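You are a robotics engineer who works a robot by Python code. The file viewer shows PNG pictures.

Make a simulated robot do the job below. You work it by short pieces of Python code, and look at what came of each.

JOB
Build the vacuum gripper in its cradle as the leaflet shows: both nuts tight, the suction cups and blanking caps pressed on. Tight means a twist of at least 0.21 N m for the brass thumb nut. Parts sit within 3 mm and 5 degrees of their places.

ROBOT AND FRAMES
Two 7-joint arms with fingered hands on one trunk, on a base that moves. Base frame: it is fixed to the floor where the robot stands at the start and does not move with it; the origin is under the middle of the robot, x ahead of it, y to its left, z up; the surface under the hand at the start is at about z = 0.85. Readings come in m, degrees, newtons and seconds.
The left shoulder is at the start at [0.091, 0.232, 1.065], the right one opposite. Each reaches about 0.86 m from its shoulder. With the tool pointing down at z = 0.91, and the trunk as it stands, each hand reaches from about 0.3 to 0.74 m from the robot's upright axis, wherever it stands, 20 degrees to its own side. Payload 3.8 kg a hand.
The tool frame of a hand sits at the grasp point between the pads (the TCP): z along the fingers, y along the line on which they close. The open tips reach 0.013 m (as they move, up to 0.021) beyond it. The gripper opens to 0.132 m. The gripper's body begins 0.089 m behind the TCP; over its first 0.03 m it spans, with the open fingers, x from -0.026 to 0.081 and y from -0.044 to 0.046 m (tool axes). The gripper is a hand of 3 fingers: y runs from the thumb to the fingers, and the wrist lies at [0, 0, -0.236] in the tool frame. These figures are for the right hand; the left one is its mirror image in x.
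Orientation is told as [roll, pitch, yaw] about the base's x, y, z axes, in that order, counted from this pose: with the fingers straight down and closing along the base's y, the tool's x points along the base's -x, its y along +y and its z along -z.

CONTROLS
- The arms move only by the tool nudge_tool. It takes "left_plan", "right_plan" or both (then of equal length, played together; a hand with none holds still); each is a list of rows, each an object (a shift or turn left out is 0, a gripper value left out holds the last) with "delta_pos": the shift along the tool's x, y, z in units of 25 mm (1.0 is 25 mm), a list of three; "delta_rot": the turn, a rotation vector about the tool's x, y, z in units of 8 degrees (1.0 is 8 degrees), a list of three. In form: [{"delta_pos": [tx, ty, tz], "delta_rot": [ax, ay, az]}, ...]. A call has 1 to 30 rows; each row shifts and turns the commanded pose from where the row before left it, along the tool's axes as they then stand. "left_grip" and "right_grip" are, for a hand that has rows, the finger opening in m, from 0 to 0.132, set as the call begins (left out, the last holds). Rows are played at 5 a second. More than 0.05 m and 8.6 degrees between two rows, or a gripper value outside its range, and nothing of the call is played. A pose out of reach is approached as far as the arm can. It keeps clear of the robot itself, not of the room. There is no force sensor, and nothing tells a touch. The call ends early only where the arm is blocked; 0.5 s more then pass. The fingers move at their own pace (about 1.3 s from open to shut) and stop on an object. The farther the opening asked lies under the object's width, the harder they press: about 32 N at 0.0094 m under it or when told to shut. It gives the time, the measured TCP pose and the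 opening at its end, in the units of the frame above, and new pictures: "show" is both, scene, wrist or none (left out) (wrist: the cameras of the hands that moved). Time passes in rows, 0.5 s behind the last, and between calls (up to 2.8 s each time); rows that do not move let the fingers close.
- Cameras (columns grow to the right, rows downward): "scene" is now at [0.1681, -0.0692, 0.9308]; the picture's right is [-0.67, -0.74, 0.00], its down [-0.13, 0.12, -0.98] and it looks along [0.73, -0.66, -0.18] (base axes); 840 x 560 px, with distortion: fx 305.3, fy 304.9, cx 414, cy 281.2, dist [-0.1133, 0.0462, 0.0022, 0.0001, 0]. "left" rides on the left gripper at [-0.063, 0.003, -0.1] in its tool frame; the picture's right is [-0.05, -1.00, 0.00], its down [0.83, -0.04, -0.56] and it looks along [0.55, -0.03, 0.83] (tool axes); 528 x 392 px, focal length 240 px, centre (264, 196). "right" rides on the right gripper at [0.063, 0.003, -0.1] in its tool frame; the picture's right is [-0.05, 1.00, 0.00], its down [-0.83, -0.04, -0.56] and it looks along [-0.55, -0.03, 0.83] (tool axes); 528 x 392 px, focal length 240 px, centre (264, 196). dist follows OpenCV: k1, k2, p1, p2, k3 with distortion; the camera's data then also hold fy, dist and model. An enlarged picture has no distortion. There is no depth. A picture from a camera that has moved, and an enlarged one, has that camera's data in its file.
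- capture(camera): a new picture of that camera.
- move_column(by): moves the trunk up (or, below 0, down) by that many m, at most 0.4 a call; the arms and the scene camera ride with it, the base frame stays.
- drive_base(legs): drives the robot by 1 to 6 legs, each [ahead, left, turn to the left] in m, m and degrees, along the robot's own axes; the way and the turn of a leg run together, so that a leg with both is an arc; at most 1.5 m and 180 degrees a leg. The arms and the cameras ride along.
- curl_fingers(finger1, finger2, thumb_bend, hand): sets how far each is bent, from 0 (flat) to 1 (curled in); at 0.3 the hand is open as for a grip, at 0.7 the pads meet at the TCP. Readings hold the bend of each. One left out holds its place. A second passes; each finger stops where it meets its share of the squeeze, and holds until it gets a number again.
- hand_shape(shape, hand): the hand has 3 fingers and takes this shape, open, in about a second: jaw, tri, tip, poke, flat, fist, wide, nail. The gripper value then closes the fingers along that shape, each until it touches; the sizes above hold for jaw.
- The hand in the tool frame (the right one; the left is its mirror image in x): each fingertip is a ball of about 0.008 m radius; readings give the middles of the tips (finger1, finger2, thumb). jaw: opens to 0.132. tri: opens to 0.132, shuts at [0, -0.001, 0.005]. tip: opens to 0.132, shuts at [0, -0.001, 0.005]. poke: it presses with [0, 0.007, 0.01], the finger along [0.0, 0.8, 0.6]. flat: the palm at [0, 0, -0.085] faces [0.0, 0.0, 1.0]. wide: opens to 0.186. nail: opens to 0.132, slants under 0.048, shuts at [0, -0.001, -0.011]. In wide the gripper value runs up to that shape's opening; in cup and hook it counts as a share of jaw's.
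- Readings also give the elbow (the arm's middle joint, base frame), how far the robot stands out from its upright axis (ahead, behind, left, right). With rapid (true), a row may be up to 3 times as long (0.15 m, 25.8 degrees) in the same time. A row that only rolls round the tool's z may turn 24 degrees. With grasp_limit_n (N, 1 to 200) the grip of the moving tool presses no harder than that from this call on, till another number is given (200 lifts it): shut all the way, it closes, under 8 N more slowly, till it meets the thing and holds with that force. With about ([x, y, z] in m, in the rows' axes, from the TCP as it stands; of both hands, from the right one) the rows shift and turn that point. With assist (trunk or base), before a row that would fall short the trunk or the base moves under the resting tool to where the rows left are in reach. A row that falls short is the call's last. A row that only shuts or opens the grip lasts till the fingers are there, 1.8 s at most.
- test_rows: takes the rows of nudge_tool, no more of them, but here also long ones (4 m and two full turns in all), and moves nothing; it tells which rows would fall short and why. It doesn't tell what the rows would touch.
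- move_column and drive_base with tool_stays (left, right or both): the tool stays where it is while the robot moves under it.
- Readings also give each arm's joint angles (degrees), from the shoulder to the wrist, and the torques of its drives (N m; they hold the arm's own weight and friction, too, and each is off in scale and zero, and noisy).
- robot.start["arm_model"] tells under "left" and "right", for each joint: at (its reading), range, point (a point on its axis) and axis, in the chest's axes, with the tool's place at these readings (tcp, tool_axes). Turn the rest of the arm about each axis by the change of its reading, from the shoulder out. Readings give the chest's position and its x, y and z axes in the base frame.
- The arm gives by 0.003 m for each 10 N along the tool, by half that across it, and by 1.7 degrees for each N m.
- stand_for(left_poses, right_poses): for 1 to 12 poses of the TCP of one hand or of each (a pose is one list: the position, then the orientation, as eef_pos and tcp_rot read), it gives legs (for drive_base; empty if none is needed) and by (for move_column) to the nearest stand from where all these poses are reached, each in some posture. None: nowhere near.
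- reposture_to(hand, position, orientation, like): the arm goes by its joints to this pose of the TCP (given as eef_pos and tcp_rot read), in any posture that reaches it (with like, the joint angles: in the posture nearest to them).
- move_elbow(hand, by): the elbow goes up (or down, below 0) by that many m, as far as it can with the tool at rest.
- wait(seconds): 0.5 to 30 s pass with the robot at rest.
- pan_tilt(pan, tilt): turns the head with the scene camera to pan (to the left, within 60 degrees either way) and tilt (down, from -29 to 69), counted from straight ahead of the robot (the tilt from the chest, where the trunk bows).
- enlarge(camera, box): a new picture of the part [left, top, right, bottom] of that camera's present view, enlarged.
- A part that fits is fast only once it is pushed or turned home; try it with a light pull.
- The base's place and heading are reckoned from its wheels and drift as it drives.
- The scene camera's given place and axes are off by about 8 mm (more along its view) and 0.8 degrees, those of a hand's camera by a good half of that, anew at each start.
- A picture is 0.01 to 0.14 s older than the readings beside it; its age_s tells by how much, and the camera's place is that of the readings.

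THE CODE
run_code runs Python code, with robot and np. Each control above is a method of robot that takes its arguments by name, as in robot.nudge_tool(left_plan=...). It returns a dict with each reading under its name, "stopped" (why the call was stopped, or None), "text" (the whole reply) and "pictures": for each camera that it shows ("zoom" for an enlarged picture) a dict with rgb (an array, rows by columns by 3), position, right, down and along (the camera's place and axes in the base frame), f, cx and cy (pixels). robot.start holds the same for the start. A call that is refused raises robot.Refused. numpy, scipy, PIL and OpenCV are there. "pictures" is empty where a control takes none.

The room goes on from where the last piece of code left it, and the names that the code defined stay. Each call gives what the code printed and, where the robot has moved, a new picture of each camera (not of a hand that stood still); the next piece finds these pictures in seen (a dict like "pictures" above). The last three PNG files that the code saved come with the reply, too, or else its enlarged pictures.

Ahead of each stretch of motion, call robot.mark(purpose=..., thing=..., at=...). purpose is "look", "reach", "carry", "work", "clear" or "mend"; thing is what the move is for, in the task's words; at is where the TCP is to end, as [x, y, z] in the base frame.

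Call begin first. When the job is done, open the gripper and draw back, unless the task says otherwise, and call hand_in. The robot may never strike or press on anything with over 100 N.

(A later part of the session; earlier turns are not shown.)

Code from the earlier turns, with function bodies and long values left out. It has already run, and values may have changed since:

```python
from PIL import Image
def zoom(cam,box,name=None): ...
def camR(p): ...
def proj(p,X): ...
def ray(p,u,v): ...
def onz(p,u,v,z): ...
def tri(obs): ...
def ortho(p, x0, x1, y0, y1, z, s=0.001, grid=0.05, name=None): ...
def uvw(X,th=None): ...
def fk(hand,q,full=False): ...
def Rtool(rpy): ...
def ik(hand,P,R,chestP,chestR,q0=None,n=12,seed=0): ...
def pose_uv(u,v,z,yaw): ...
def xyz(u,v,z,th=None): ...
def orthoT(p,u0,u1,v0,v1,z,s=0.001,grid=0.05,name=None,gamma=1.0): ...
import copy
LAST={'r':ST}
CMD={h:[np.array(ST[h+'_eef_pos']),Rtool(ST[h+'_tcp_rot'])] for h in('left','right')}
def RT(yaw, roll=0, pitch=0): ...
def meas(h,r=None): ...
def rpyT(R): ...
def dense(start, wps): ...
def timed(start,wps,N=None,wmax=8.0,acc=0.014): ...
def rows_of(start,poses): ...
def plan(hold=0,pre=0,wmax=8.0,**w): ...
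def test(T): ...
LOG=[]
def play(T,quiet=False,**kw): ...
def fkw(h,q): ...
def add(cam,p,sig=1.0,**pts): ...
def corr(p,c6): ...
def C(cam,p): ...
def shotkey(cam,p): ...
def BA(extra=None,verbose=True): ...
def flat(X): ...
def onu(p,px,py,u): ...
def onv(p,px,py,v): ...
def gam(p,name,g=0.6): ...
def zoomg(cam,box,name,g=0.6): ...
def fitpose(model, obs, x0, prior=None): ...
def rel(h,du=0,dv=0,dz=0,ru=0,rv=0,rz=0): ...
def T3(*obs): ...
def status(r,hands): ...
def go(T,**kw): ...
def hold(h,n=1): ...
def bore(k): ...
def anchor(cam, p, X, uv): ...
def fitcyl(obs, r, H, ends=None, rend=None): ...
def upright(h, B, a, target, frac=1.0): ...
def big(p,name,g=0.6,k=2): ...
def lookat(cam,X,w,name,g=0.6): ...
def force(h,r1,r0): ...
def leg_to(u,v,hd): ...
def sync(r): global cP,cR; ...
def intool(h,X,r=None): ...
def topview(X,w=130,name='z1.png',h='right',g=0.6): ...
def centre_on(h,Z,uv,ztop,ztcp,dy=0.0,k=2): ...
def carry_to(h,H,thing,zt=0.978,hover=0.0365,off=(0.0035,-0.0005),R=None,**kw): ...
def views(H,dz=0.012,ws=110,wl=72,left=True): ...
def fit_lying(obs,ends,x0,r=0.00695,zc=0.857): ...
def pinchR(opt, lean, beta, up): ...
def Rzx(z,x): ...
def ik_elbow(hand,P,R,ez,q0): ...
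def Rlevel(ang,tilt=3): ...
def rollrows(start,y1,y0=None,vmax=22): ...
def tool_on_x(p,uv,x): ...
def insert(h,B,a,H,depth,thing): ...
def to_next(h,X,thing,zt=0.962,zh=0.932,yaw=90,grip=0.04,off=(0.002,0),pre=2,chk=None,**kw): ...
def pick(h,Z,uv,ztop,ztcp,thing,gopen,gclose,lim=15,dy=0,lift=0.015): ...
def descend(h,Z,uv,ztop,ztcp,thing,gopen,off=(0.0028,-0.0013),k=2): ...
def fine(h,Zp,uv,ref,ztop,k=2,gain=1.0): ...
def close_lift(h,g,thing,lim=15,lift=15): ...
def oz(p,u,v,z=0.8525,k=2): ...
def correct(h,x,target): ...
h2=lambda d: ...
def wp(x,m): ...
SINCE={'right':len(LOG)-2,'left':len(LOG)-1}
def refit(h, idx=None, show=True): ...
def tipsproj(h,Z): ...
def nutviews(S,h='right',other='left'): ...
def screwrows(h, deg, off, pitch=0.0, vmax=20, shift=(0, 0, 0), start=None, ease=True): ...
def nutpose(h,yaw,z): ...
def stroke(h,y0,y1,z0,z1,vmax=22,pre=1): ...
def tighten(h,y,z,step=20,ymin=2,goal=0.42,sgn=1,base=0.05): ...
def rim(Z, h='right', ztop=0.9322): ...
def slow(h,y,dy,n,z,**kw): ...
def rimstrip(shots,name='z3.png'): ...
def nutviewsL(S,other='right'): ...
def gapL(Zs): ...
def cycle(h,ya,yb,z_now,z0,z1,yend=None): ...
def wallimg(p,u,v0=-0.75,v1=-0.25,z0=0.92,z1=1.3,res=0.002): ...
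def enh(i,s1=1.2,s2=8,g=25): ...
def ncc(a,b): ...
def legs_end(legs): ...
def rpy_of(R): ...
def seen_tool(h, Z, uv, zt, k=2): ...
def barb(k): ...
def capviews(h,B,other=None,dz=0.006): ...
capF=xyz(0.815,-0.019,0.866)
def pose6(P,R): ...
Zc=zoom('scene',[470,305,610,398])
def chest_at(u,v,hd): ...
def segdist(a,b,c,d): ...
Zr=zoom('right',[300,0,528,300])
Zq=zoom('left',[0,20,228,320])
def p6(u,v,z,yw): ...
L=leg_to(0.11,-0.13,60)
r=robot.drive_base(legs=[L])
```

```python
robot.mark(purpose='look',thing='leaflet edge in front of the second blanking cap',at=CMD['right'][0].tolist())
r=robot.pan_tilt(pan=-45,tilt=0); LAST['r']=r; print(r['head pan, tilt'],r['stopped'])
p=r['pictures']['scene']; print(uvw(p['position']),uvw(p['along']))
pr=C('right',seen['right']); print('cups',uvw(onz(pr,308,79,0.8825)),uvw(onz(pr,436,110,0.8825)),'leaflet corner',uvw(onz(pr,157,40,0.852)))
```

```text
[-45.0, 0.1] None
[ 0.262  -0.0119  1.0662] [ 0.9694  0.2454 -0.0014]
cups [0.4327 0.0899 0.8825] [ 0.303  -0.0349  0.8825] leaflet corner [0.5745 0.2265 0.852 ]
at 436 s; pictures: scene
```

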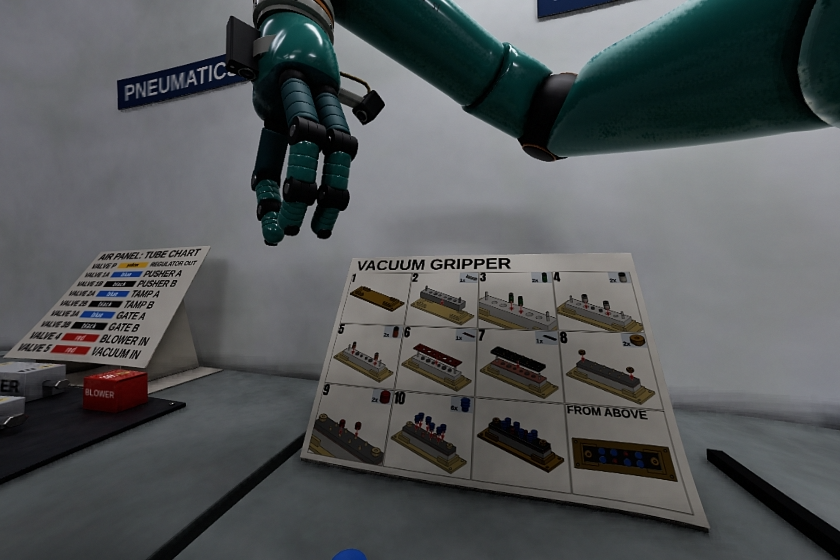

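```python
import cv2
ps=C('scene',seen['scene']); q=np.array(LAST['r']['right_joint angles']); P_,R_,pts=fkw('right',q)
print(np.array([uvw(a) for a in pts]).round(3))
im=np.array(Image.fromarray(seen['scene']['rgb']).convert('RGB')); im=(255*(im/255.)**0.6).astype(np.uint8).copy()
a,b=pts[4],pts[5]
for s_ in np.linspace(-0.3,1,9):
    X=a+(b-a)*s_; d=X-ps['position']; n=np.cross(b-a,d); n/=np.linalg.norm(n)
    for rad,col in((0,(255,255,0)),(0.03,(255,0,0)),(-0.03,(255,0,0)),(0.04,(0,255,0)),(-0.04,(0,255,0)),(0.05,(0,0,255)),(-0.05,(0,0,255))):
        c=proj(ps,X+n*rad); cv2.circle(im,(int(round(c[0])),int(round(c[1]))),2,col,-1)
Image.fromarray(im[0:280,200:620]).resize((1050,700),Image.LANCZOS).save('z1.png')
print('top left',onv(ps,352,258,0.229),'top right',onv(ps,649,248,-0.193),'bottom',uvw(onz(ps,301,458,0.8495)),uvw(onz(ps,709,530,0.8495)))
```

```text
[[ 0.276 -0.191  1.146]
 [ 0.341 -0.2    1.166]
 [ 0.429 -0.172  1.193]
 [ 0.625 -0.082  1.267]
 [ 0.583  0.001  1.303]
 [ 0.448  0.143  1.355]
 [ 0.448  0.143  1.3  ]]
top left [0.7335 0.229  1.1158] top right [ 0.6602 -0.193   1.1144] bottom [0.5791 0.2279 0.8495] [ 0.5738 -0.1967  0.8495]
at 436 s; pictures: z1.png
```

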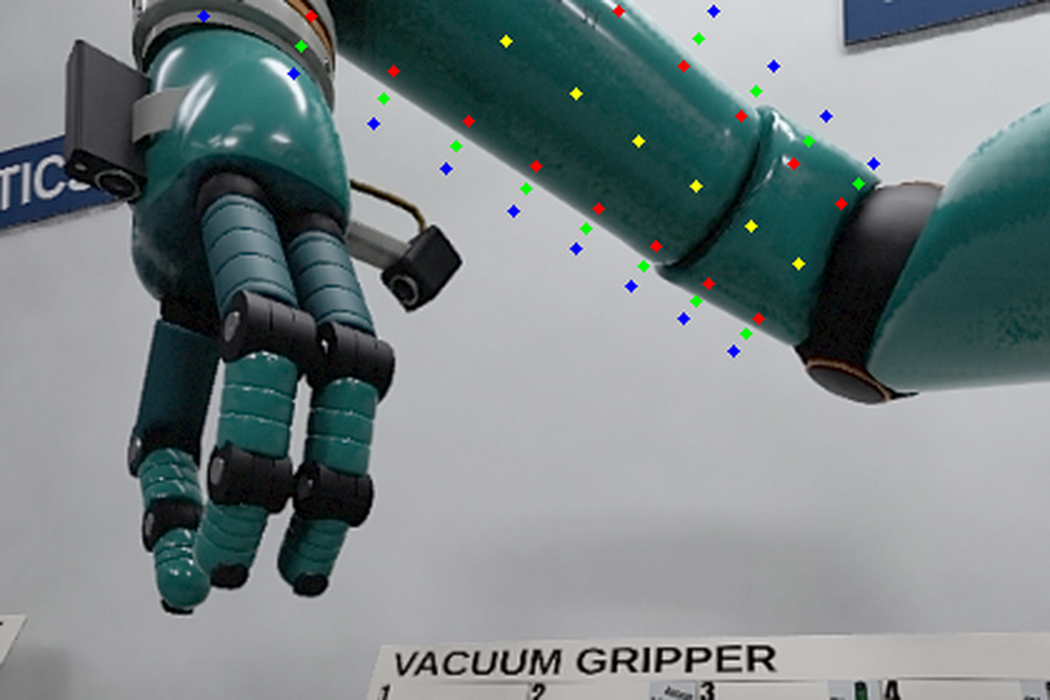

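```python
Z=zoom('scene',[330,200,730,467]); gam(Z,'z1.png',0.6); pz=C('scene',Z)
print(proj(pz,xyz(0.729,-0.193,1.1155)),proj(pz,xyz(0.729,0.229,1.1155)))
E0,E1=xyz(0.729,-0.195,1.116),xyz(0.729,0.229,1.116)
for z in (1.165,0.95,0.866):
  for q0 in ([112,65,-60,110,-66,104,74],[120,90,-140,80,-60,58,56],[10,110,-40,80,-50,50,50]):
    for ez in ((1.2,1.3,1.4) if z>1 else (1.22,1.26,1.3,1.34)):
        e,q=ik_elbow('right',xyz(0.815,-0.019,z),RT(90),ez,np.array(q0,float)); pts=fkw('right',q)[2]
        print(z,'ez',ez,'err %.2f'%e,q.round(0),'elbow',uvw(pts[3]).round(3),'clear %.3f'%segdist(pts[4],pts[5],E0,E1))
```

```text
[607.3078 116.0179] [ 47.26  129.768]
1.165 ez 1.2 err 0.71 [112.  93. -70.  63. -83. 115.  57.] elbow [ 0.646 -0.229  1.271] clear 0.199
1.165 ez 1.3 err 0.00 [ 133.   93. -102.   63.  -74.  108.   56.] elbow [ 0.634 -0.234  1.3  ] clear 0.223
1.165 ez 1.4 err 0.50 [ 160.   86. -147.   62.  -57.   97.   50.] elbow [ 0.608 -0.229  1.35 ] clear 0.265
1.165 ez 1.2 err 0.71 [112.  93. -70.  63. -83. 115.  57.] elbow [ 0.646 -0.229  1.271] clear 0.199
1.165 ez 1.3 err 0.00 [ 133.   93. -102.   63.  -74.  108.   56.] elbow [ 0.634 -0.234  1.3  ] clear 0.223
1.165 ez 1.4 err 0.50 [ 160.   86. -147.   62.  -57.   97.   50.] elbow [ 0.608 -0.229  1.35 ] clear 0.265
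1.165 ez 1.2 err 0.73 [-64. 131. 106.  50. -86. 115.  52.] elbow [ 0.628 -0.215  1.273] clear 0.200
1.165 ez 1.3 err 0.00 [-44. 131.  71.  50. -70. 108.  51.] elbow [ 0.616 -0.218  1.3  ] clear 0.226
1.165 ez 1.4 err 0.36 [-19. 147.   3.  51. -27.  92.  37.] elbow [ 0.568 -0.185  1.364] clear 0.281
0.95 ez 1.22 err 0.00 [ 82.  98. -72.  82. -76.  82.  63.] elbow [ 0.653 -0.268  1.22 ] clear 0.092
0.95 ez 1.26 err 0.00 [ 119.   97. -119.   82.  -68.   74.   60.] elbow [ 0.646 -0.254  1.26 ] clear 0.104
0.95 ez 1.3 err 0.09 [ 138.   92. -147.   81.  -59.   66.   56.] elbow [ 0.637 -0.236  1.291] clear 0.108
0.95 ez 1.34 err 0.49 [ 138.   92. -147.   81.  -59.   66.   56.] elbow [ 0.637 -0.235  1.291] clear 0.108
0.95 ez 1.22 err 0.00 [ 82.  98. -72.  82. -76.  82.  63.] elbow [ 0.653 -0.268  1.22 ] clear 0.092
0.95 ez 1.26 err 0.00 [ 119.   97. -119.   82.  -68.   74.   60.] elbow [ 0.646 -0.254  1.26 ] clear 0.104
0.95 ez 1.3 err 0.09 [ 138.   92. -147.   81.  -59.   66.   56.] elbow [ 0.637 -0.236  1.291] clear 0.108
0.95 ez 1.34 err 0.49 [ 138.   92. -147.   81.  -59.   66.   56.] elbow [ 0.637 -0.235  1.291] clear 0.108
0.95 ez 1.22 err 0.00 [ 82.  98. -72.  82. -76.  82.  63.] elbow [ 0.653 -0.268  1.22 ] clear 0.092
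0.95 ez 1.26 err 0.00 [ 119.   97. -119.   82.  -68.   74.   60.] elbow [ 0.646 -0.254  1.26 ] clear 0.104
0.95 ez 1.3 err 0.09 [ 138.   92. -147.   81.  -59.   66.   56.] elbow [ 0.637 -0.236  1.291] clear 0.108
0.95 ez 1.34 err 0.49 [ 138.   92. -147.   81.  -59.   66.   56.] elbow [ 0.637 -0.235  1.291] clear 0.108
0.866 ez 1.22 err 0.00 [  94.   94. -103.   81.  -71.   65.   61.] elbow [ 0.657 -0.244  1.22 ] clear 0.050
0.866 ez 1.26 err 0.00 [ 120.   88. -140.   80.  -57.   55.   55.] elbow [ 0.65  -0.213  1.26 ] clear 0.058
0.866 ez 1.3 err 0.32 [ 124.   86. -147.   80.  -53.   53.   53.] elbow [ 0.648 -0.204  1.268] clear 0.059
0.866 ez 1.34 err 0.72 [ 124.   86. -147.   80.  -53.   53.   53.] elbow [ 0.648 -0.204  1.268] clear 0.059
0.866 ez 1.22 err 0.00 [  94.   94. -103.   81.  -71.   65.   61.] elbow [ 0.657 -0.244  1.22 ] clear 0.050
0.866 ez 1.26 err 0.00 [ 120.   88. -140.   80.  -57.   55.   55.] elbow [ 0.65  -0.213  1.26 ] clear 0.058
0.866 ez 1.3 err 0.32 [ 124.   86. -147.   80.  -53.   53.   53.] elbow [ 0.648 -0.204  1.268] clear 0.059
0.866 ez 1.34 err 0.72 [ 124.   86. -147.   80.  -53.   53.   53.] elbow [ 0.648 -0.204  1.268] clear 0.059
0.866 ez 1.22 err 0.00 [  94.   94. -103.   81.  -71.   65.   61.] elbow [ 0.657 -0.244  1.22 ] clear 0.050
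0.866 ez 1.26 err 0.00 [ 120.   88. -140.   80.  -57.   55.   55.] elbow [ 0.65  -0.213  1.26 ] clear 0.058
0.866 ez 1.3 err 0.32 [ 124.   86. -147.   80.  -53.   53.   53.] elbow [ 0.648 -0.204  1.268] clear 0.059
0.866 ez 1.34 err 0.72 [ 124.   86. -147.   80.  -53.   53.   53.] elbow [ 0.648 -0.204  1.268] clear 0.059
at 436 s; pictures: z1.png
```

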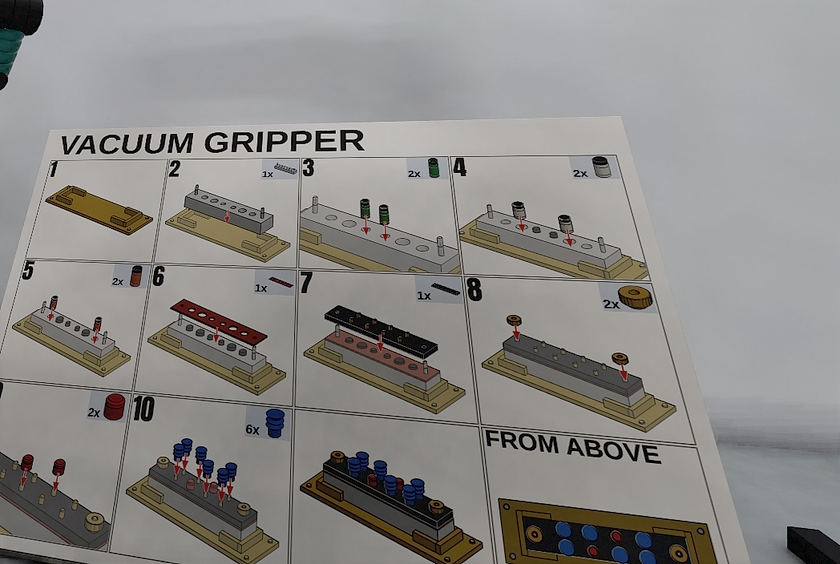

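```python
robot.mark(purpose='reach',thing='second blanking cap (behind the leaflet)',at=capF.tolist())
T=plan(right=[(xyz(0.58,0.08,1.17),RT(125),0.25,0.06),(xyz(0.80,-0.019,1.17),RT(90),0.25,0.03),(xyz(0.805,-0.019,1.13),RT(90),0.12,0)])
print(len(T['right'])); print(np.array([uvw(p) for p,_ in T['right']]).round(3))
r=go(T,right_grip=0.027,grasp_limit_n=200); print(uvw(r['right_elbow']))
```

```text
13
[[ 0.453  0.141  1.12 ]
 [ 0.47   0.133  1.127]
 [ 0.498  0.119  1.138]
 [ 0.536  0.101  1.152]
 [ 0.574  0.083  1.164]
 [ 0.614  0.065  1.169]
 [ 0.654  0.047  1.17 ]
 [ 0.694  0.029  1.17 ]
 [ 0.734  0.01   1.17 ]
 [ 0.774 -0.007  1.17 ]
 [ 0.801 -0.019  1.157]
 [ 0.804 -0.019  1.137]
 [ 0.805 -0.019  1.13 ]]
right t 439.5 uvz [ 0.8059 -0.0196  1.1292] rpy [ 0.1  0.2 89.9] | meas-cmd mm [ 0.9 -0.6 -0.8] deg [-0.1  0.2  0.1] gap 0.0264
   q [104.2, 95.9, -68.5, 71.3, -79.3, 110.0, 61.3] tq [9.47, 3.61, 5.1, -0.52, 0.03, 0.03, 0.03] 
   tips [[0.0125, 0.0212, 0.0049], [-0.0123, 0.0216, 0.0052], [-0.0004, -0.0235, 0.0038]] bend [0.62, 0.62, 0.62]
[ 0.6458 -0.2493  1.2622]
at 439 s; pictures: scene, right
```

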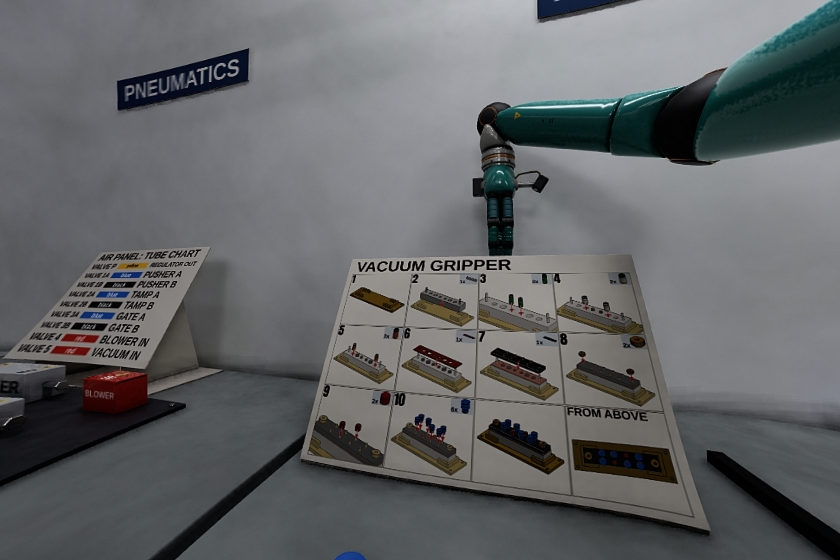

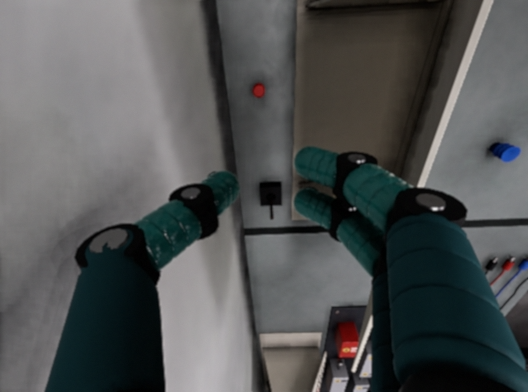

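```python
Z=topview(np.array([0.815,-0.019,0.866]),110,'z1.png'); pz=C('right',Z)
Z2=zoom('right',[140,0,528,288]); big(Z2,'z2.png',0.6); pz2=C('right',Z2)
def redblob(Z):
    im=Z['rgb'].astype(int); m=(im[...,0]>1.6*im[...,1])&(im[...,0]>1.6*im[...,2])&(im[...,0]>50); ys,xs=np.nonzero(m); return xs.min(),xs.max(),ys.min(),ys.max()
print(redblob(Z)); print(proj(pz,xyz(0.815,-0.019,0.866))*2)
```

```text
(np.int64(233), np.int64(293), np.int64(151), np.int64(219))
[529.2137 389.7255]
at 439 s; pictures: z1.png, z2.png
```

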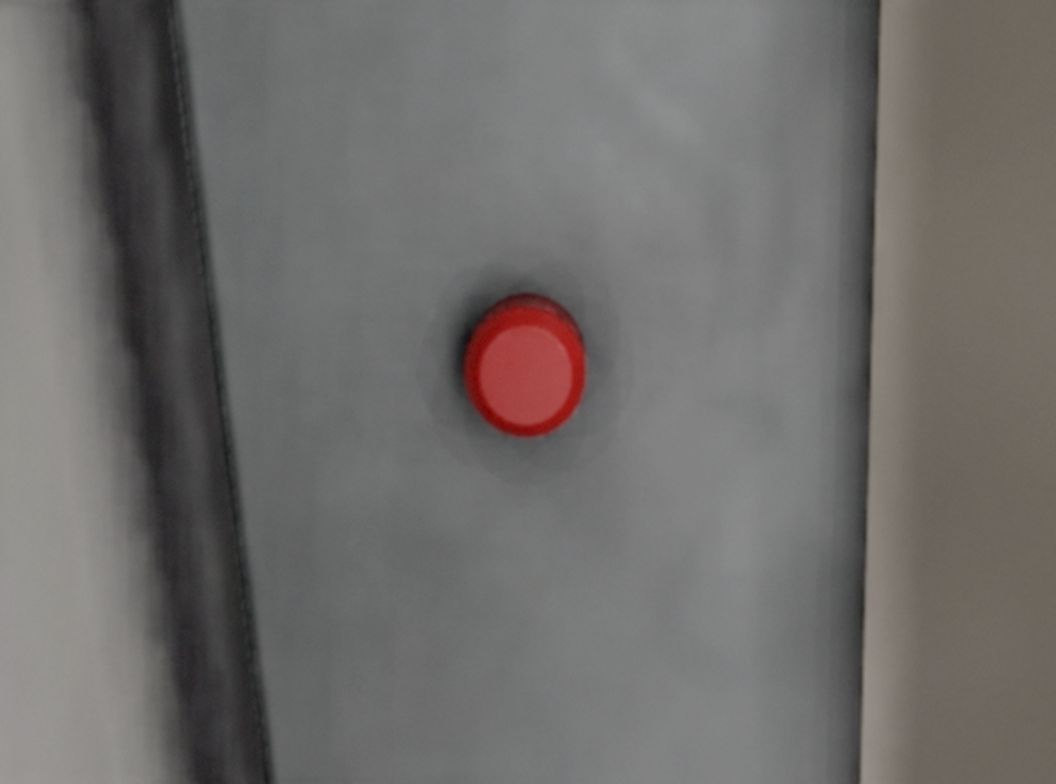

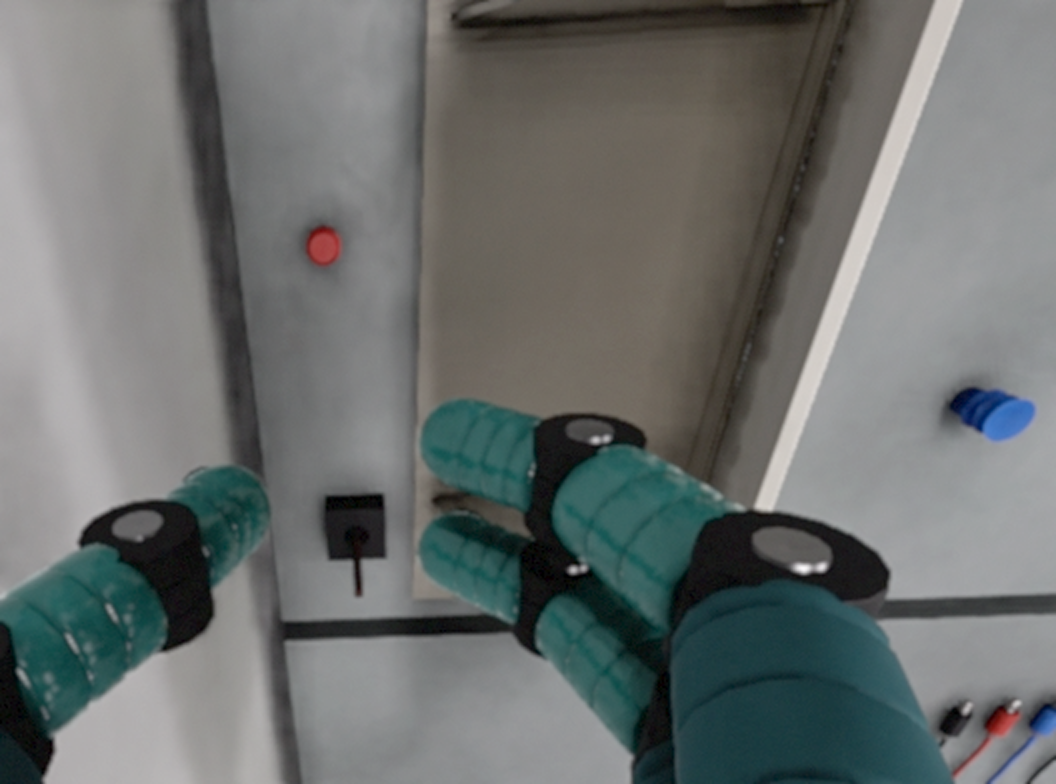

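```python
Xc=onz(pz,526/2,374/2,0.866); print('cap',uvw(Xc))
print('rear edge',uvw(onz(pz,215/2,330/2,0.8495)),'leaflet base rear',uvw(onz(pz,870/2,370/2,0.8525)))
print('wall foot (floor/skirting)',uvw(onz(pz,110/2,330/2,0.0)),uvw(onz(pz,110/2,330/2,0.1)))
print('leaflet top edge back',uvw(onz(pz2,(872-13)/2,200/2,1.116)),uvw(onz(pz2,(872+13)/2,200/2,1.116)))
print('prop near',uvw(onz(pz2,455/2,20/2,0.853)), 'prop far',uvw(onz(pz2,435/2,500/2,0.853)))
print('cam',uvw(pz['position']))
```

```text
cap [ 0.8153 -0.0212  0.866 ]
rear edge [ 0.8626 -0.0271  0.8495] leaflet base rear [ 0.7635 -0.0167  0.8525]
wall foot (floor/skirting) [1.0462 0.0913 0.    ] [1.0265 0.0773 0.1   ]
leaflet top edge back [ 0.7251 -0.065   1.116 ] [ 0.7212 -0.0648  1.116 ]
prop near [ 0.7499 -0.1116  0.853 ] prop far [0.7518 0.1399 0.853 ]
cam [ 0.8039 -0.0811  1.2277]
at 439 s; pictures: none, as the robot has not moved
```

```python
pH=dict(seen['scene']); 
for k in ('position','right','down','along'): pH[k]=Zc[k]
print(uvw(Zc['along']),Zc['cx'],Zc['cy'])
X,res=tri([(C('scene',pH),314,15),(C('scene',seen['scene']),538,20)]); print(uvw(X),res)
```

```text
[ 0.9945  0.003  -0.105 ] -314.8 -128.3
[ 0.871  -0.1073  1.6128] [array([0.2, 0.6]), array([-0. , -0.6])]
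at 439 s; pictures: none, as the robot has not moved
```

```python
Rc=RT(50); Pg=Xc-Rc[:,1]*0.0024; Pg[2]=0.8665
robot.mark(purpose='reach',thing='second blanking cap (behind the leaflet)',at=Pg.tolist())
T=plan(right=[(Pg+[0,0,0.19],RT(55),0.15,0.03),(Pg+[0,0,0.085],Rc,0.15,0)])
print(len(T['right']))
r=go(T); print(uvw(r['right_elbow']))
def armclear(r):
    pts=fkw('right',np.array(r['right_joint angles']))[2]; return segdist(pts[4],pts[5],E0,E1)
E0,E1=xyz(0.726,-0.20,1.116),xyz(0.726,0.229,1.116)
print('clear',armclear(r))
Z=topview(uvw(Xc),100,'z1.png'); pz=C('right',Z); print(proj(pz,Xc)*2)
```

```text
10
right t 442.0 uvz [ 0.8185 -0.0216  0.9529] rpy [ 0.   0.3 50. ] | meas-cmd mm [1.4 1.1 1.4] deg [-0.   0.3  0. ] gap 0.0264
   q [88.4, 98.2, -80.9, 80.9, -74.7, 81.4, 101.3] tq [8.77, 7.31, 5.61, -1.35, -0.04, 0.03, 0.06] 
   tips [[0.0125, 0.0212, 0.0049], [-0.0123, 0.0216, 0.0052], [-0.0004, -0.0235, 0.0038]] bend [0.62, 0.62, 0.62]
[ 0.6513 -0.2655  1.226 ]
clear 0.09835709979744066
[524.8469 391.5232]
at 442 s; pictures: scene, right, z1.png
```

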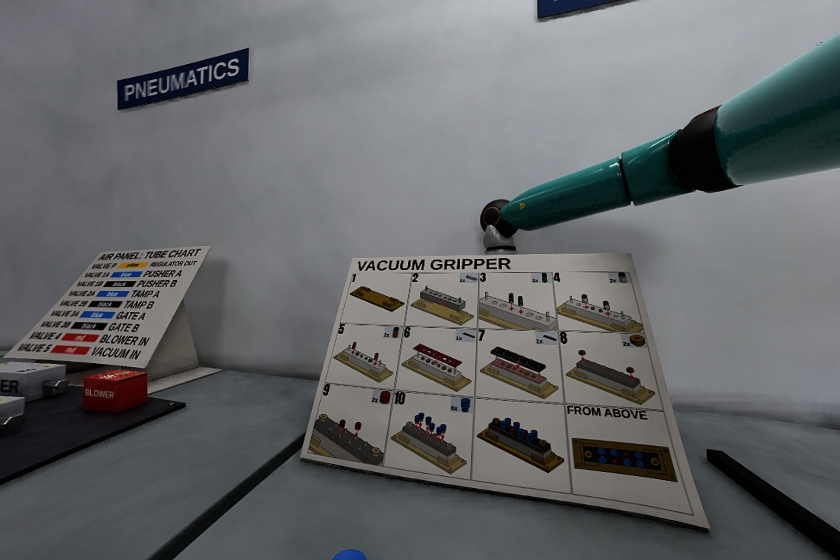

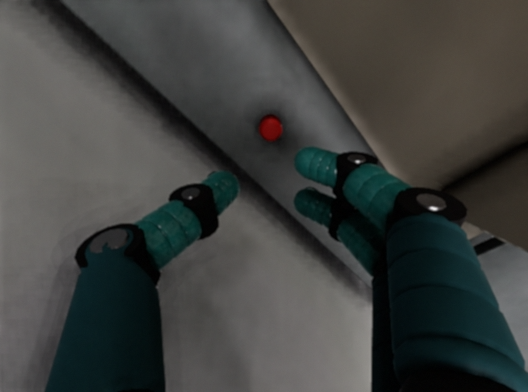

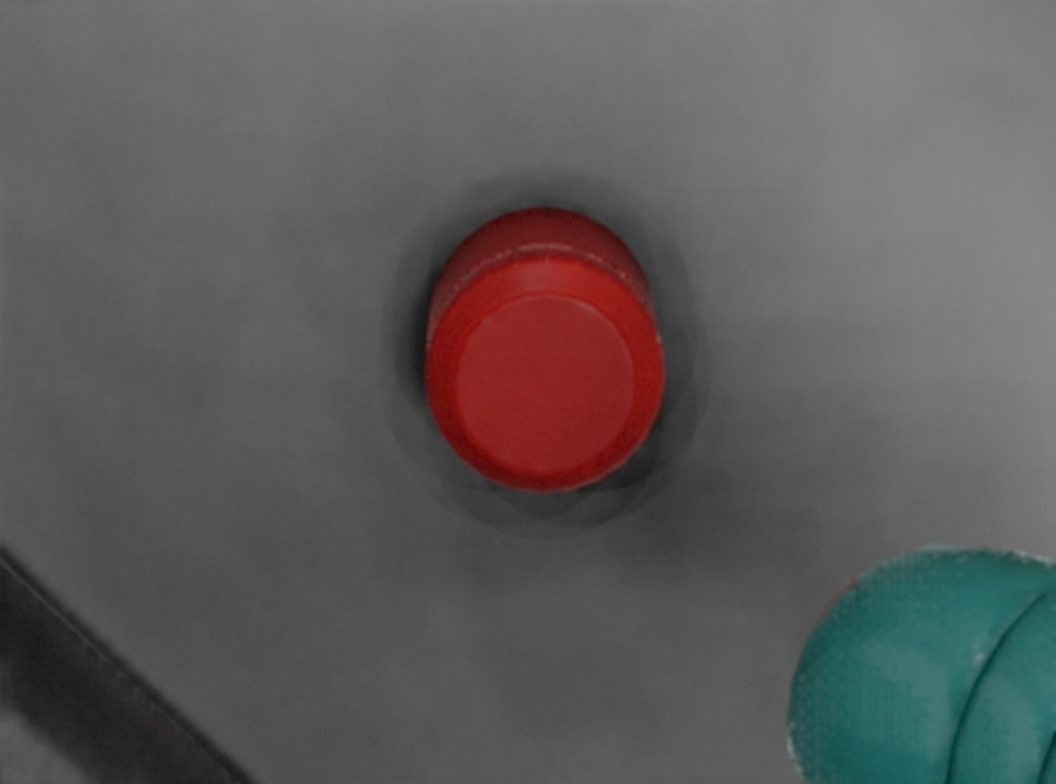

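```python
X2=onz(pz,545/2,384/2,0.866); print('cap',uvw(X2),'vs',uvw(Xc))
r=robot.move_elbow(hand='right',by=0.05); LAST['r']=r; LOG.append(({k:v for k,v in r.items() if k!='pictures'},copy.deepcopy(CMD))); status(r,['right']); print(uvw(r['right_elbow']),armclear(r))
refit('right')
```

```text
cap [ 0.8138 -0.0206  0.866 ] vs [ 0.8153 -0.0212  0.866 ]
right t 443.8 uvz [ 0.8187 -0.0214  0.9531] rpy [ 0.   0.2 50. ] | meas-cmd mm [1.5 1.3 1.6] deg [-0.   0.2  0. ] gap 0.0264
   q [129.6, 95.0, -133.9, 80.2, -63.7, 71.0, 97.2] tq [9.1, -3.82, 5.15, -2.87, 0.08, 0.05, 0.03] 
   tips [[0.0125, 0.0212, 0.0049], [-0.0123, 0.0216, 0.0052], [-0.0004, -0.0235, 0.0038]] bend [0.62, 0.62, 0.62]
[ 0.643  -0.2459  1.2732] 0.1122425125804132
refit right [1.2 0.8 1.2] [-0.16  0.12 -0.04] rms 1.18
at 444 s; pictures: scene
```

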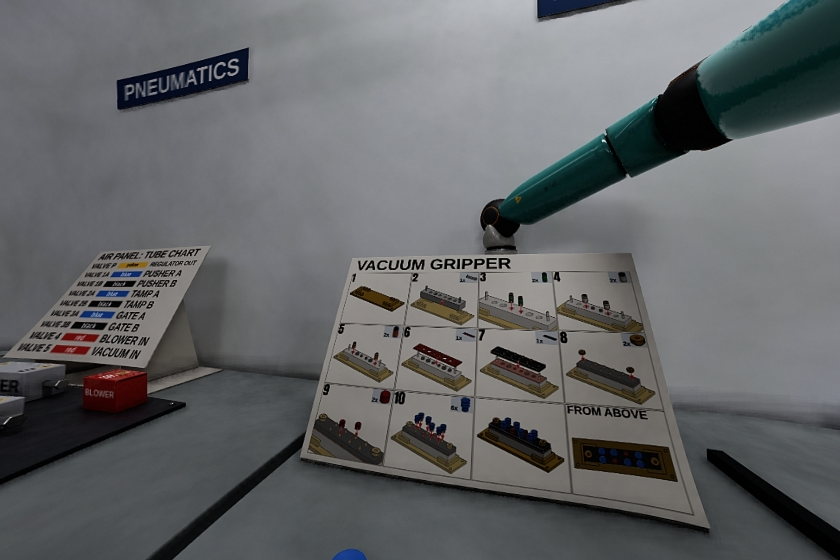

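```python
Pg=X2-Rc[:,1]*0.0024; Pg[2]=0.8655
r=go(plan(right=[(Pg+[0,0,0.020],Rc,0.10,0)])); print(uvw(r['right_elbow']),armclear(r))
Z=zoom('right',[180,110,350,236]); big(Z,'z1.png',0.6); pz=C('right',Z); print(proj(pz,X2)*2)
```

```text
right t 445.2 uvz [ 0.8137 -0.0225  0.8863] rpy [ 0.1 -0.5 49.9] | meas-cmd mm [-2.  -0.4  0.8] deg [-0.1 -0.5  0.1] gap 0.0264
   q [115.2, 94.5, -126.1, 82.7, -65.6, 62.1, 99.0] tq [9.54, 0.98, 4.53, -2.21, -0.11, 0.07, 0.08] 
   tips [[0.0125, 0.0212, 0.0049], [-0.0123, 0.0216, 0.0052], [-0.0004, -0.0235, 0.0038]] bend [0.62, 0.62, 0.62]
[ 0.6519 -0.2424  1.249 ] 0.06878632292220545
[556.569  390.7535]
at 445 s; pictures: scene, right, z1.png
```

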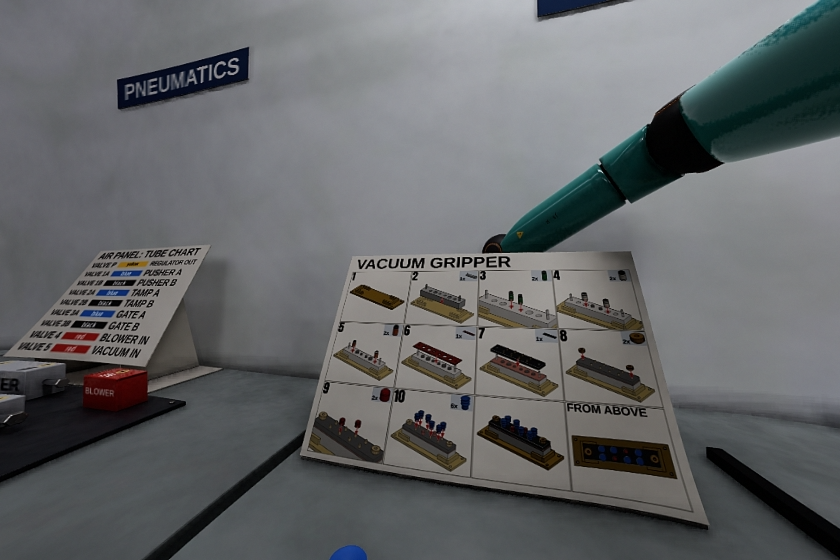

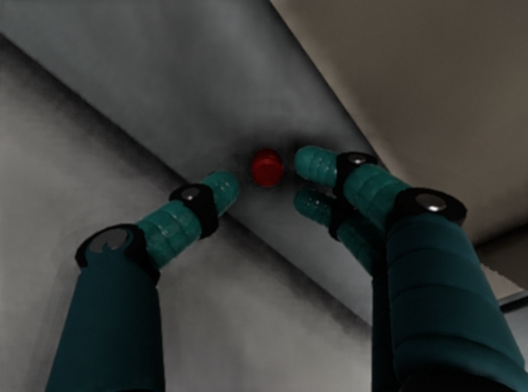

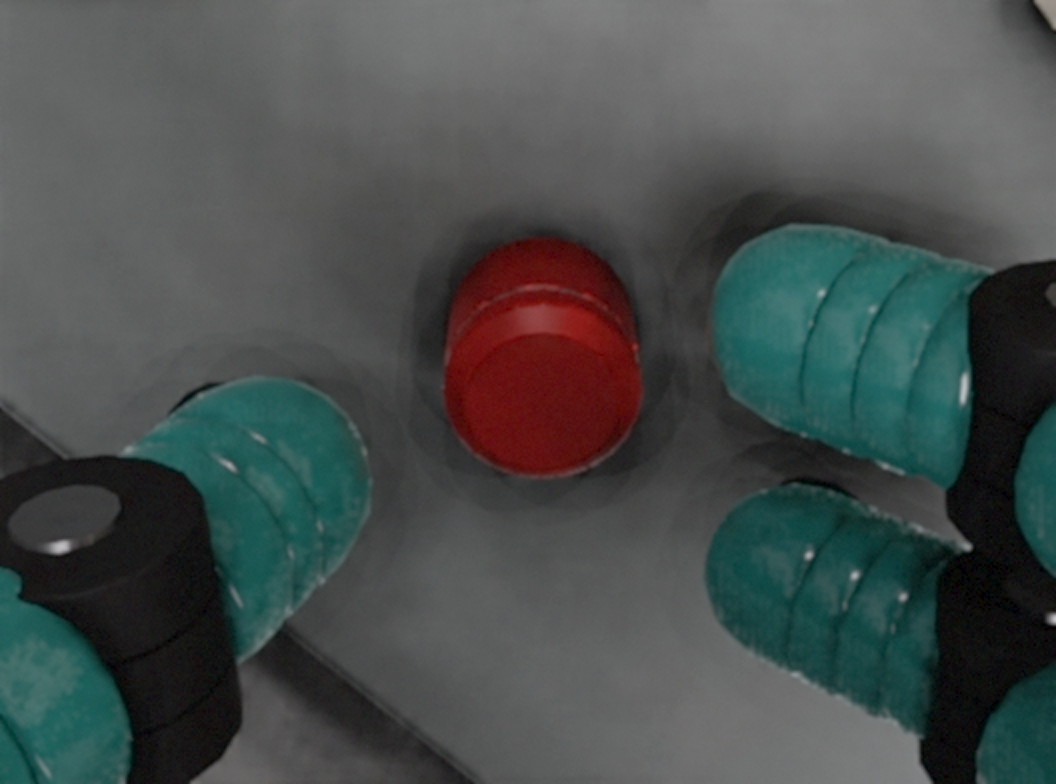

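```python
t=seen_tool('right',Z,(543,402),0.0203); print(t, tipsproj('right',Z))
P,R=CMD['right']; d=R@np.array([t[0],t[1]-2.4,0])*1e-3; print(uvw(d)*1000)
Pn=P+d; Pn[2]=0.8662
r0=LAST['r']
r=go(plan(right=[(Pn+[0,0,0.012],Rc,0.05,0.003),(Pn,Rc,0.04,0)])); print(uvw(r['right_elbow']),armclear(r),force('right',r,r0))
Z=zoom('right',[180,110,350,236]); big(Z,'z1.png',0.6)
```

```text
[-2.5077 -0.2006 20.3   ] [array([817., 311.]), array([805., 577.]), array([255., 487.])]
[ 3.6041  0.2493 -0.    ]
right t 446.1 uvz [ 0.8183 -0.0214  0.8656] rpy [ 0.1 -0.5 49.9] | meas-cmd mm [-0.9  0.5 -0.6] deg [-0.1 -0.5  0.1] gap 0.0264
   q [111.8, 92.6, -126.0, 80.9, -64.0, 59.2, 97.7] tq [9.86, 1.49, 4.51, -2.43, -0.07, 0.06, 0.05] 
   tips [[0.0125, 0.0212, 0.0049], [-0.0123, 0.0216, 0.0052], [-0.0004, -0.0235, 0.0038]] bend [0.62, 0.62, 0.62]
[ 0.6544 -0.2293  1.2423] 0.06081765503032731 [ 0.1 -0.2  0.8]
at 446 s; pictures: scene, right, z1.png
```

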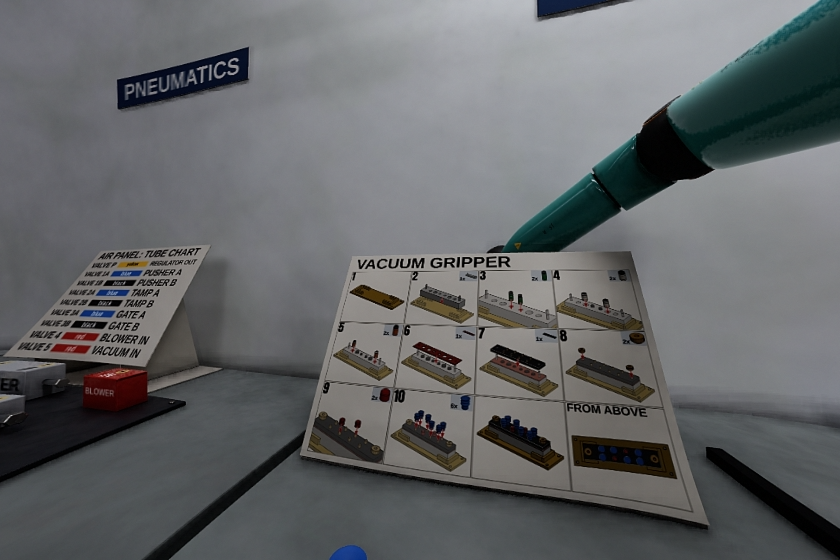

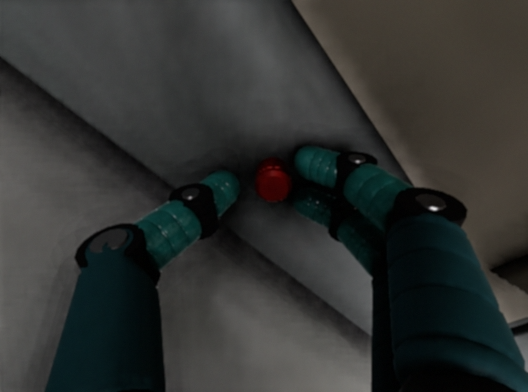

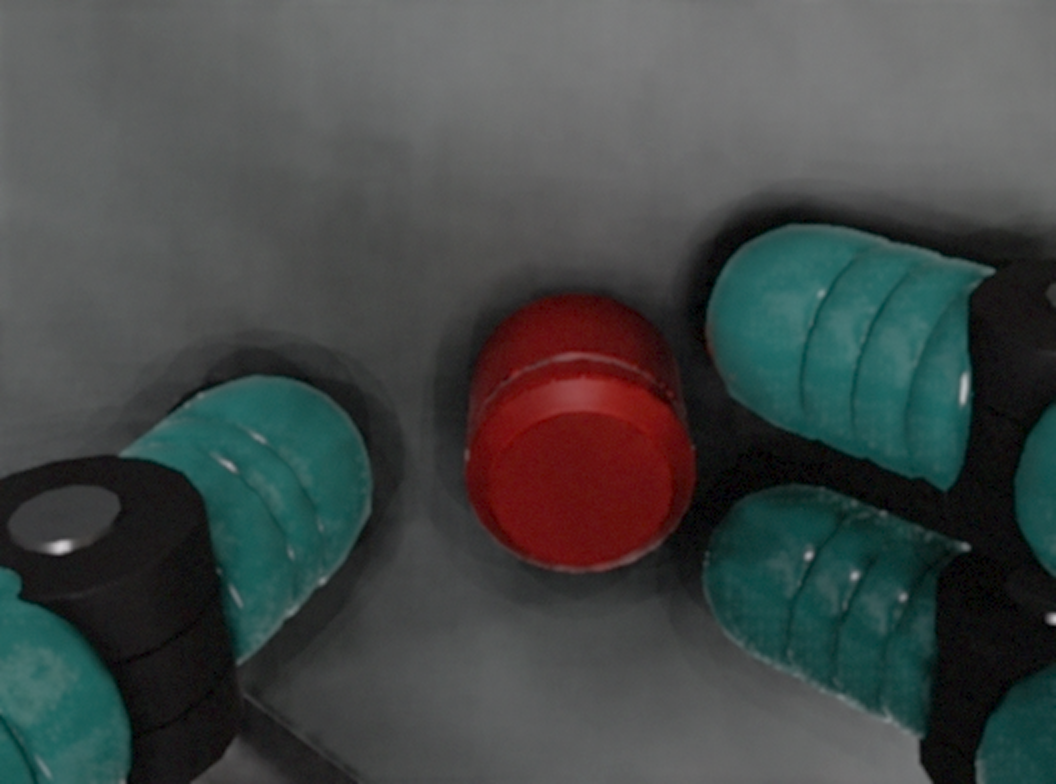

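```python
print(seen_tool('right',Z,(581,487),-0.0005))
r=go(hold('right',3),right_grip=0.007,grasp_limit_n=12)
Z=zoom('right',[180,110,350,236]); big(Z,'z1.png',0.6)
```

```text
[ 1.2422  2.5337 -0.5   ]
right t 447.5 uvz [ 0.8184 -0.0216  0.8658] rpy [ 0.1 -0.5 49.9] | meas-cmd mm [-0.8  0.2 -0.4] deg [-0.1 -0.5  0.1] gap 0.01
   q [111.8, 92.6, -126.0, 81.0, -64.1, 59.2, 97.7] tq [9.72, 1.41, 4.54, -2.49, 0.0, 0.13, 0.04] 
   tips [[0.0118, 0.0139, 0.006], [-0.0122, 0.0081, 0.0038], [-0.0004, -0.012, 0.0039]] bend [0.67, 0.7, 0.67]
at 448 s; pictures: scene, right, z1.png
```

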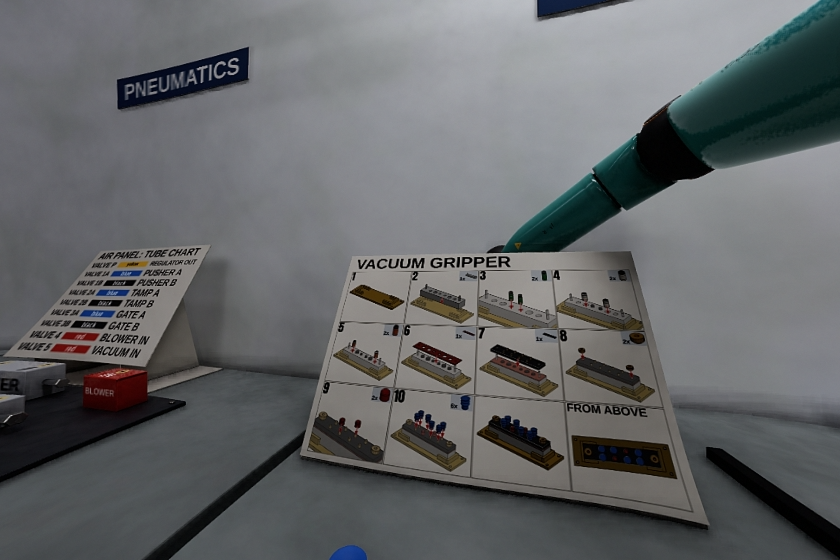

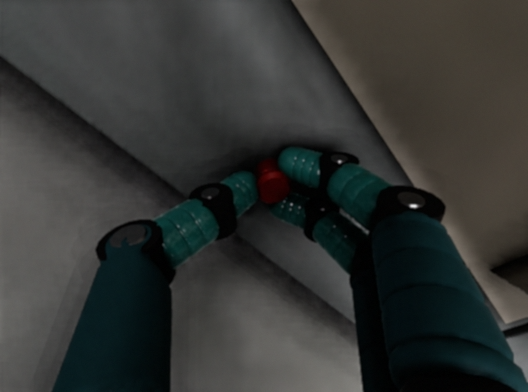

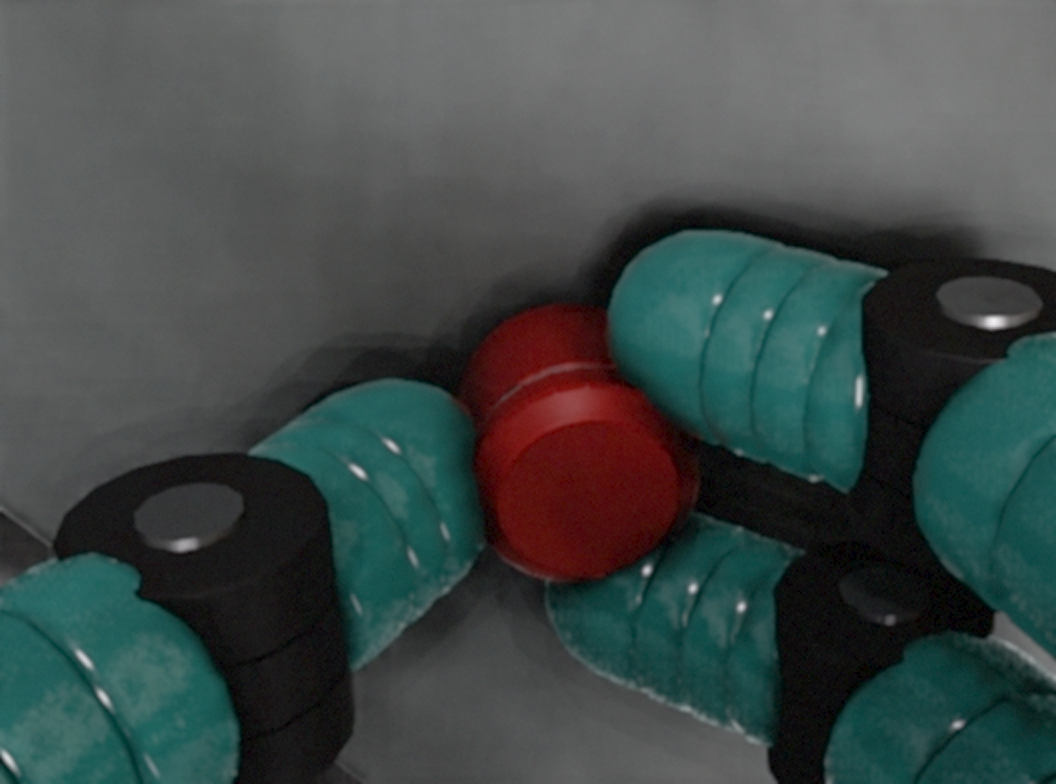

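```python
for r_,c_ in LOG[-32:]:
    if r_['t']<426: print(r_['t'],uvw(r_['left_eef_pos']),r_['left_finger_gap'],r_['left_fingertips'],r_['left_bend'])
print(tipsproj('right',Z))
Z=zoom('right',[226,135,316,202]); big(Z,'z1.png',0.45)
```

```text
381.1 [ 0.3658 -0.2346  0.9349] 0.0165 [[-0.012, 0.0152, 0.0044], [0.012, 0.0128, 0.0035], [-0.0003, -0.0146, 0.0029]] [0.66, 0.67, 0.65]
382.4 [ 0.366  -0.2346  0.9353] 0.0161 [[-0.012, 0.0152, 0.0044], [0.0115, 0.0142, 0.0049], [-0.0003, -0.0146, 0.0029]] [0.66, 0.67, 0.65]
383.7 [ 0.3659 -0.234   0.9351] 0.0169 [[-0.012, 0.0152, 0.0044], [0.0118, 0.0148, 0.0045], [0.0, -0.0151, 0.0038]] [0.66, 0.66, 0.65]
385.9 [ 0.3646 -0.2338  0.9325] 0.034 [[-0.0125, 0.0246, 0.0052], [0.0128, 0.0249, 0.0043], [-0.0004, -0.0257, 0.0037]] [0.6, 0.59, 0.6]
387.2 [ 0.3659 -0.234   0.9332] 0.0221 [[-0.0123, 0.0181, 0.0041], [0.012, 0.0164, 0.0038], [0.0, -0.0184, 0.0029]] [0.64, 0.65, 0.63]
388.7 [ 0.3662 -0.2343  0.9334] 0.0214 [[-0.0123, 0.0181, 0.0041], [0.0119, 0.0174, 0.0047], [0.0005, -0.0187, 0.0044]] [0.64, 0.65, 0.63]
390.0 [ 0.3661 -0.2345  0.9317] 0.0209 [[-0.0123, 0.0181, 0.0041], [0.0119, 0.0174, 0.0047], [0.0003, -0.0177, 0.0039]] [0.64, 0.65, 0.64]
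391.2 [ 0.3661 -0.2348  0.9317] 0.0211 [[-0.0123, 0.0181, 0.0041], [0.0117, 0.0164, 0.0052], [0.0003, -0.0177, 0.0039]] [0.64, 0.65, 0.64]
393.2 [ 0.3656 -0.2358  0.932 ] 0.0212 [[-0.0123, 0.0181, 0.0041], [0.0125, 0.0162, 0.0038], [-0.0006, -0.018, 0.0023]] [0.64, 0.66, 0.64]
395.1 [ 0.3647 -0.2366  0.932 ] 0.0219 [[-0.012, 0.0193, 0.0052], [0.0122, 0.0151, 0.0041], [-0.0006, -0.018, 0.0023]] [0.63, 0.66, 0.64]
396.4 [ 0.3646 -0.2388  0.932 ] 0.0204 [[-0.0125, 0.0201, 0.0039], [0.0125, 0.0145, 0.0044], [-0.0007, -0.0174, 0.0028]] [0.63, 0.67, 0.64]
400.8 [0.5073 0.1156 0.9046] 0.031 [[-0.0124, 0.0237, 0.0054], [0.0119, 0.0238, 0.0053], [-0.0002, -0.024, 0.0053]] [0.6, 0.6, 0.61]
402.2 [0.5081 0.1113 0.8644] 0.0265 [[-0.012, 0.0219, 0.0055], [0.0116, 0.0211, 0.0052], [-0.0003, -0.0226, 0.0049]] [0.62, 0.62, 0.62]
403.5 [0.5082 0.1113 0.8647] 0.0113 [[-0.0114, 0.0151, 0.0043], [0.0123, 0.0087, 0.0038], [-0.0003, -0.0126, 0.0027]] [0.66, 0.7, 0.67]
404.6 [0.5074 0.1121 0.8861] 0.0106 [[-0.0114, 0.0151, 0.0043], [0.0123, 0.0087, 0.0038], [-0.0003, -0.0126, 0.0027]] [0.66, 0.7, 0.67]
408.3 [ 0.3503 -0.3349  0.9506] 0.0096 [[-0.012, 0.0138, 0.0043], [0.0122, 0.0102, 0.0037], [-0.0001, -0.0133, 0.0038]] [0.66, 0.69, 0.67]
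410.2 [ 0.3477 -0.3328  0.9376] 0.0056 [[-0.0124, 0.0109, 0.0045], [0.0122, 0.0096, 0.0047], [-0.0001, -0.0111, 0.0035]] [0.68, 0.69, 0.68]
412.3 [ 0.3481 -0.328   0.9601] 0.022 [[-0.0119, 0.0195, 0.005], [0.0126, 0.0182, 0.0054], [0.0004, -0.021, 0.0036]] [0.64, 0.64, 0.63]
413.8 [ 0.3481 -0.3281  0.9599] 0.0001 [[-0.0121, 0.0016, 0.0053], [0.0118, 0.0014, 0.0039], [-0.0005, -0.0054, 0.0027]] [0.72, 0.72, 0.7]
418.2 [ 0.3485 -0.3272  0.9426] 0.0001 [[-0.0119, -0.0061, -0.0008], [0.0119, -0.0064, -0.0009], [0.0002, 0.006, -0.0021]] [0.76, 0.77, 0.79]
420.0 [ 0.3478 -0.3312  0.9407] 0.0071 [[-0.0119, -0.0061, -0.0008], [0.0119, -0.0064, -0.0009], [-0.0004, -0.0176, 0.0019]] [0.76, 0.77, 0.63]
421.2 [ 0.3489 -0.3283  0.9508] 0.0021 [[-0.0121, 0.0031, 0.0051], [0.0117, 0.0036, 0.0042], [-0.0005, -0.0157, 0.0041]] [0.72, 0.72, 0.66]
423.0 [ 0.348  -0.3331  0.934 ] 0.0249 [[-0.0123, 0.0213, 0.0058], [0.0117, 0.0211, 0.0043], [0.0, -0.0217, 0.004]] [0.62, 0.62, 0.63]
424.5 [ 0.3482 -0.3328  0.9339] 0.0107 [[-0.0122, 0.0129, 0.0058], [0.012, 0.0132, 0.0038], [0.0001, -0.0146, 0.0045]] [0.67, 0.67, 0.67]
425.4 [ 0.3472 -0.3325  0.9348] 0.0095 [[-0.0122, 0.0129, 0.0058], [0.012, 0.0132, 0.0038], [0.0001, -0.0146, 0.0045]] [0.67, 0.67, 0.67]
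[array([723., 320.]), array([651., 593.]), array([400., 483.])]
at 448 s; pictures: z1.png
```

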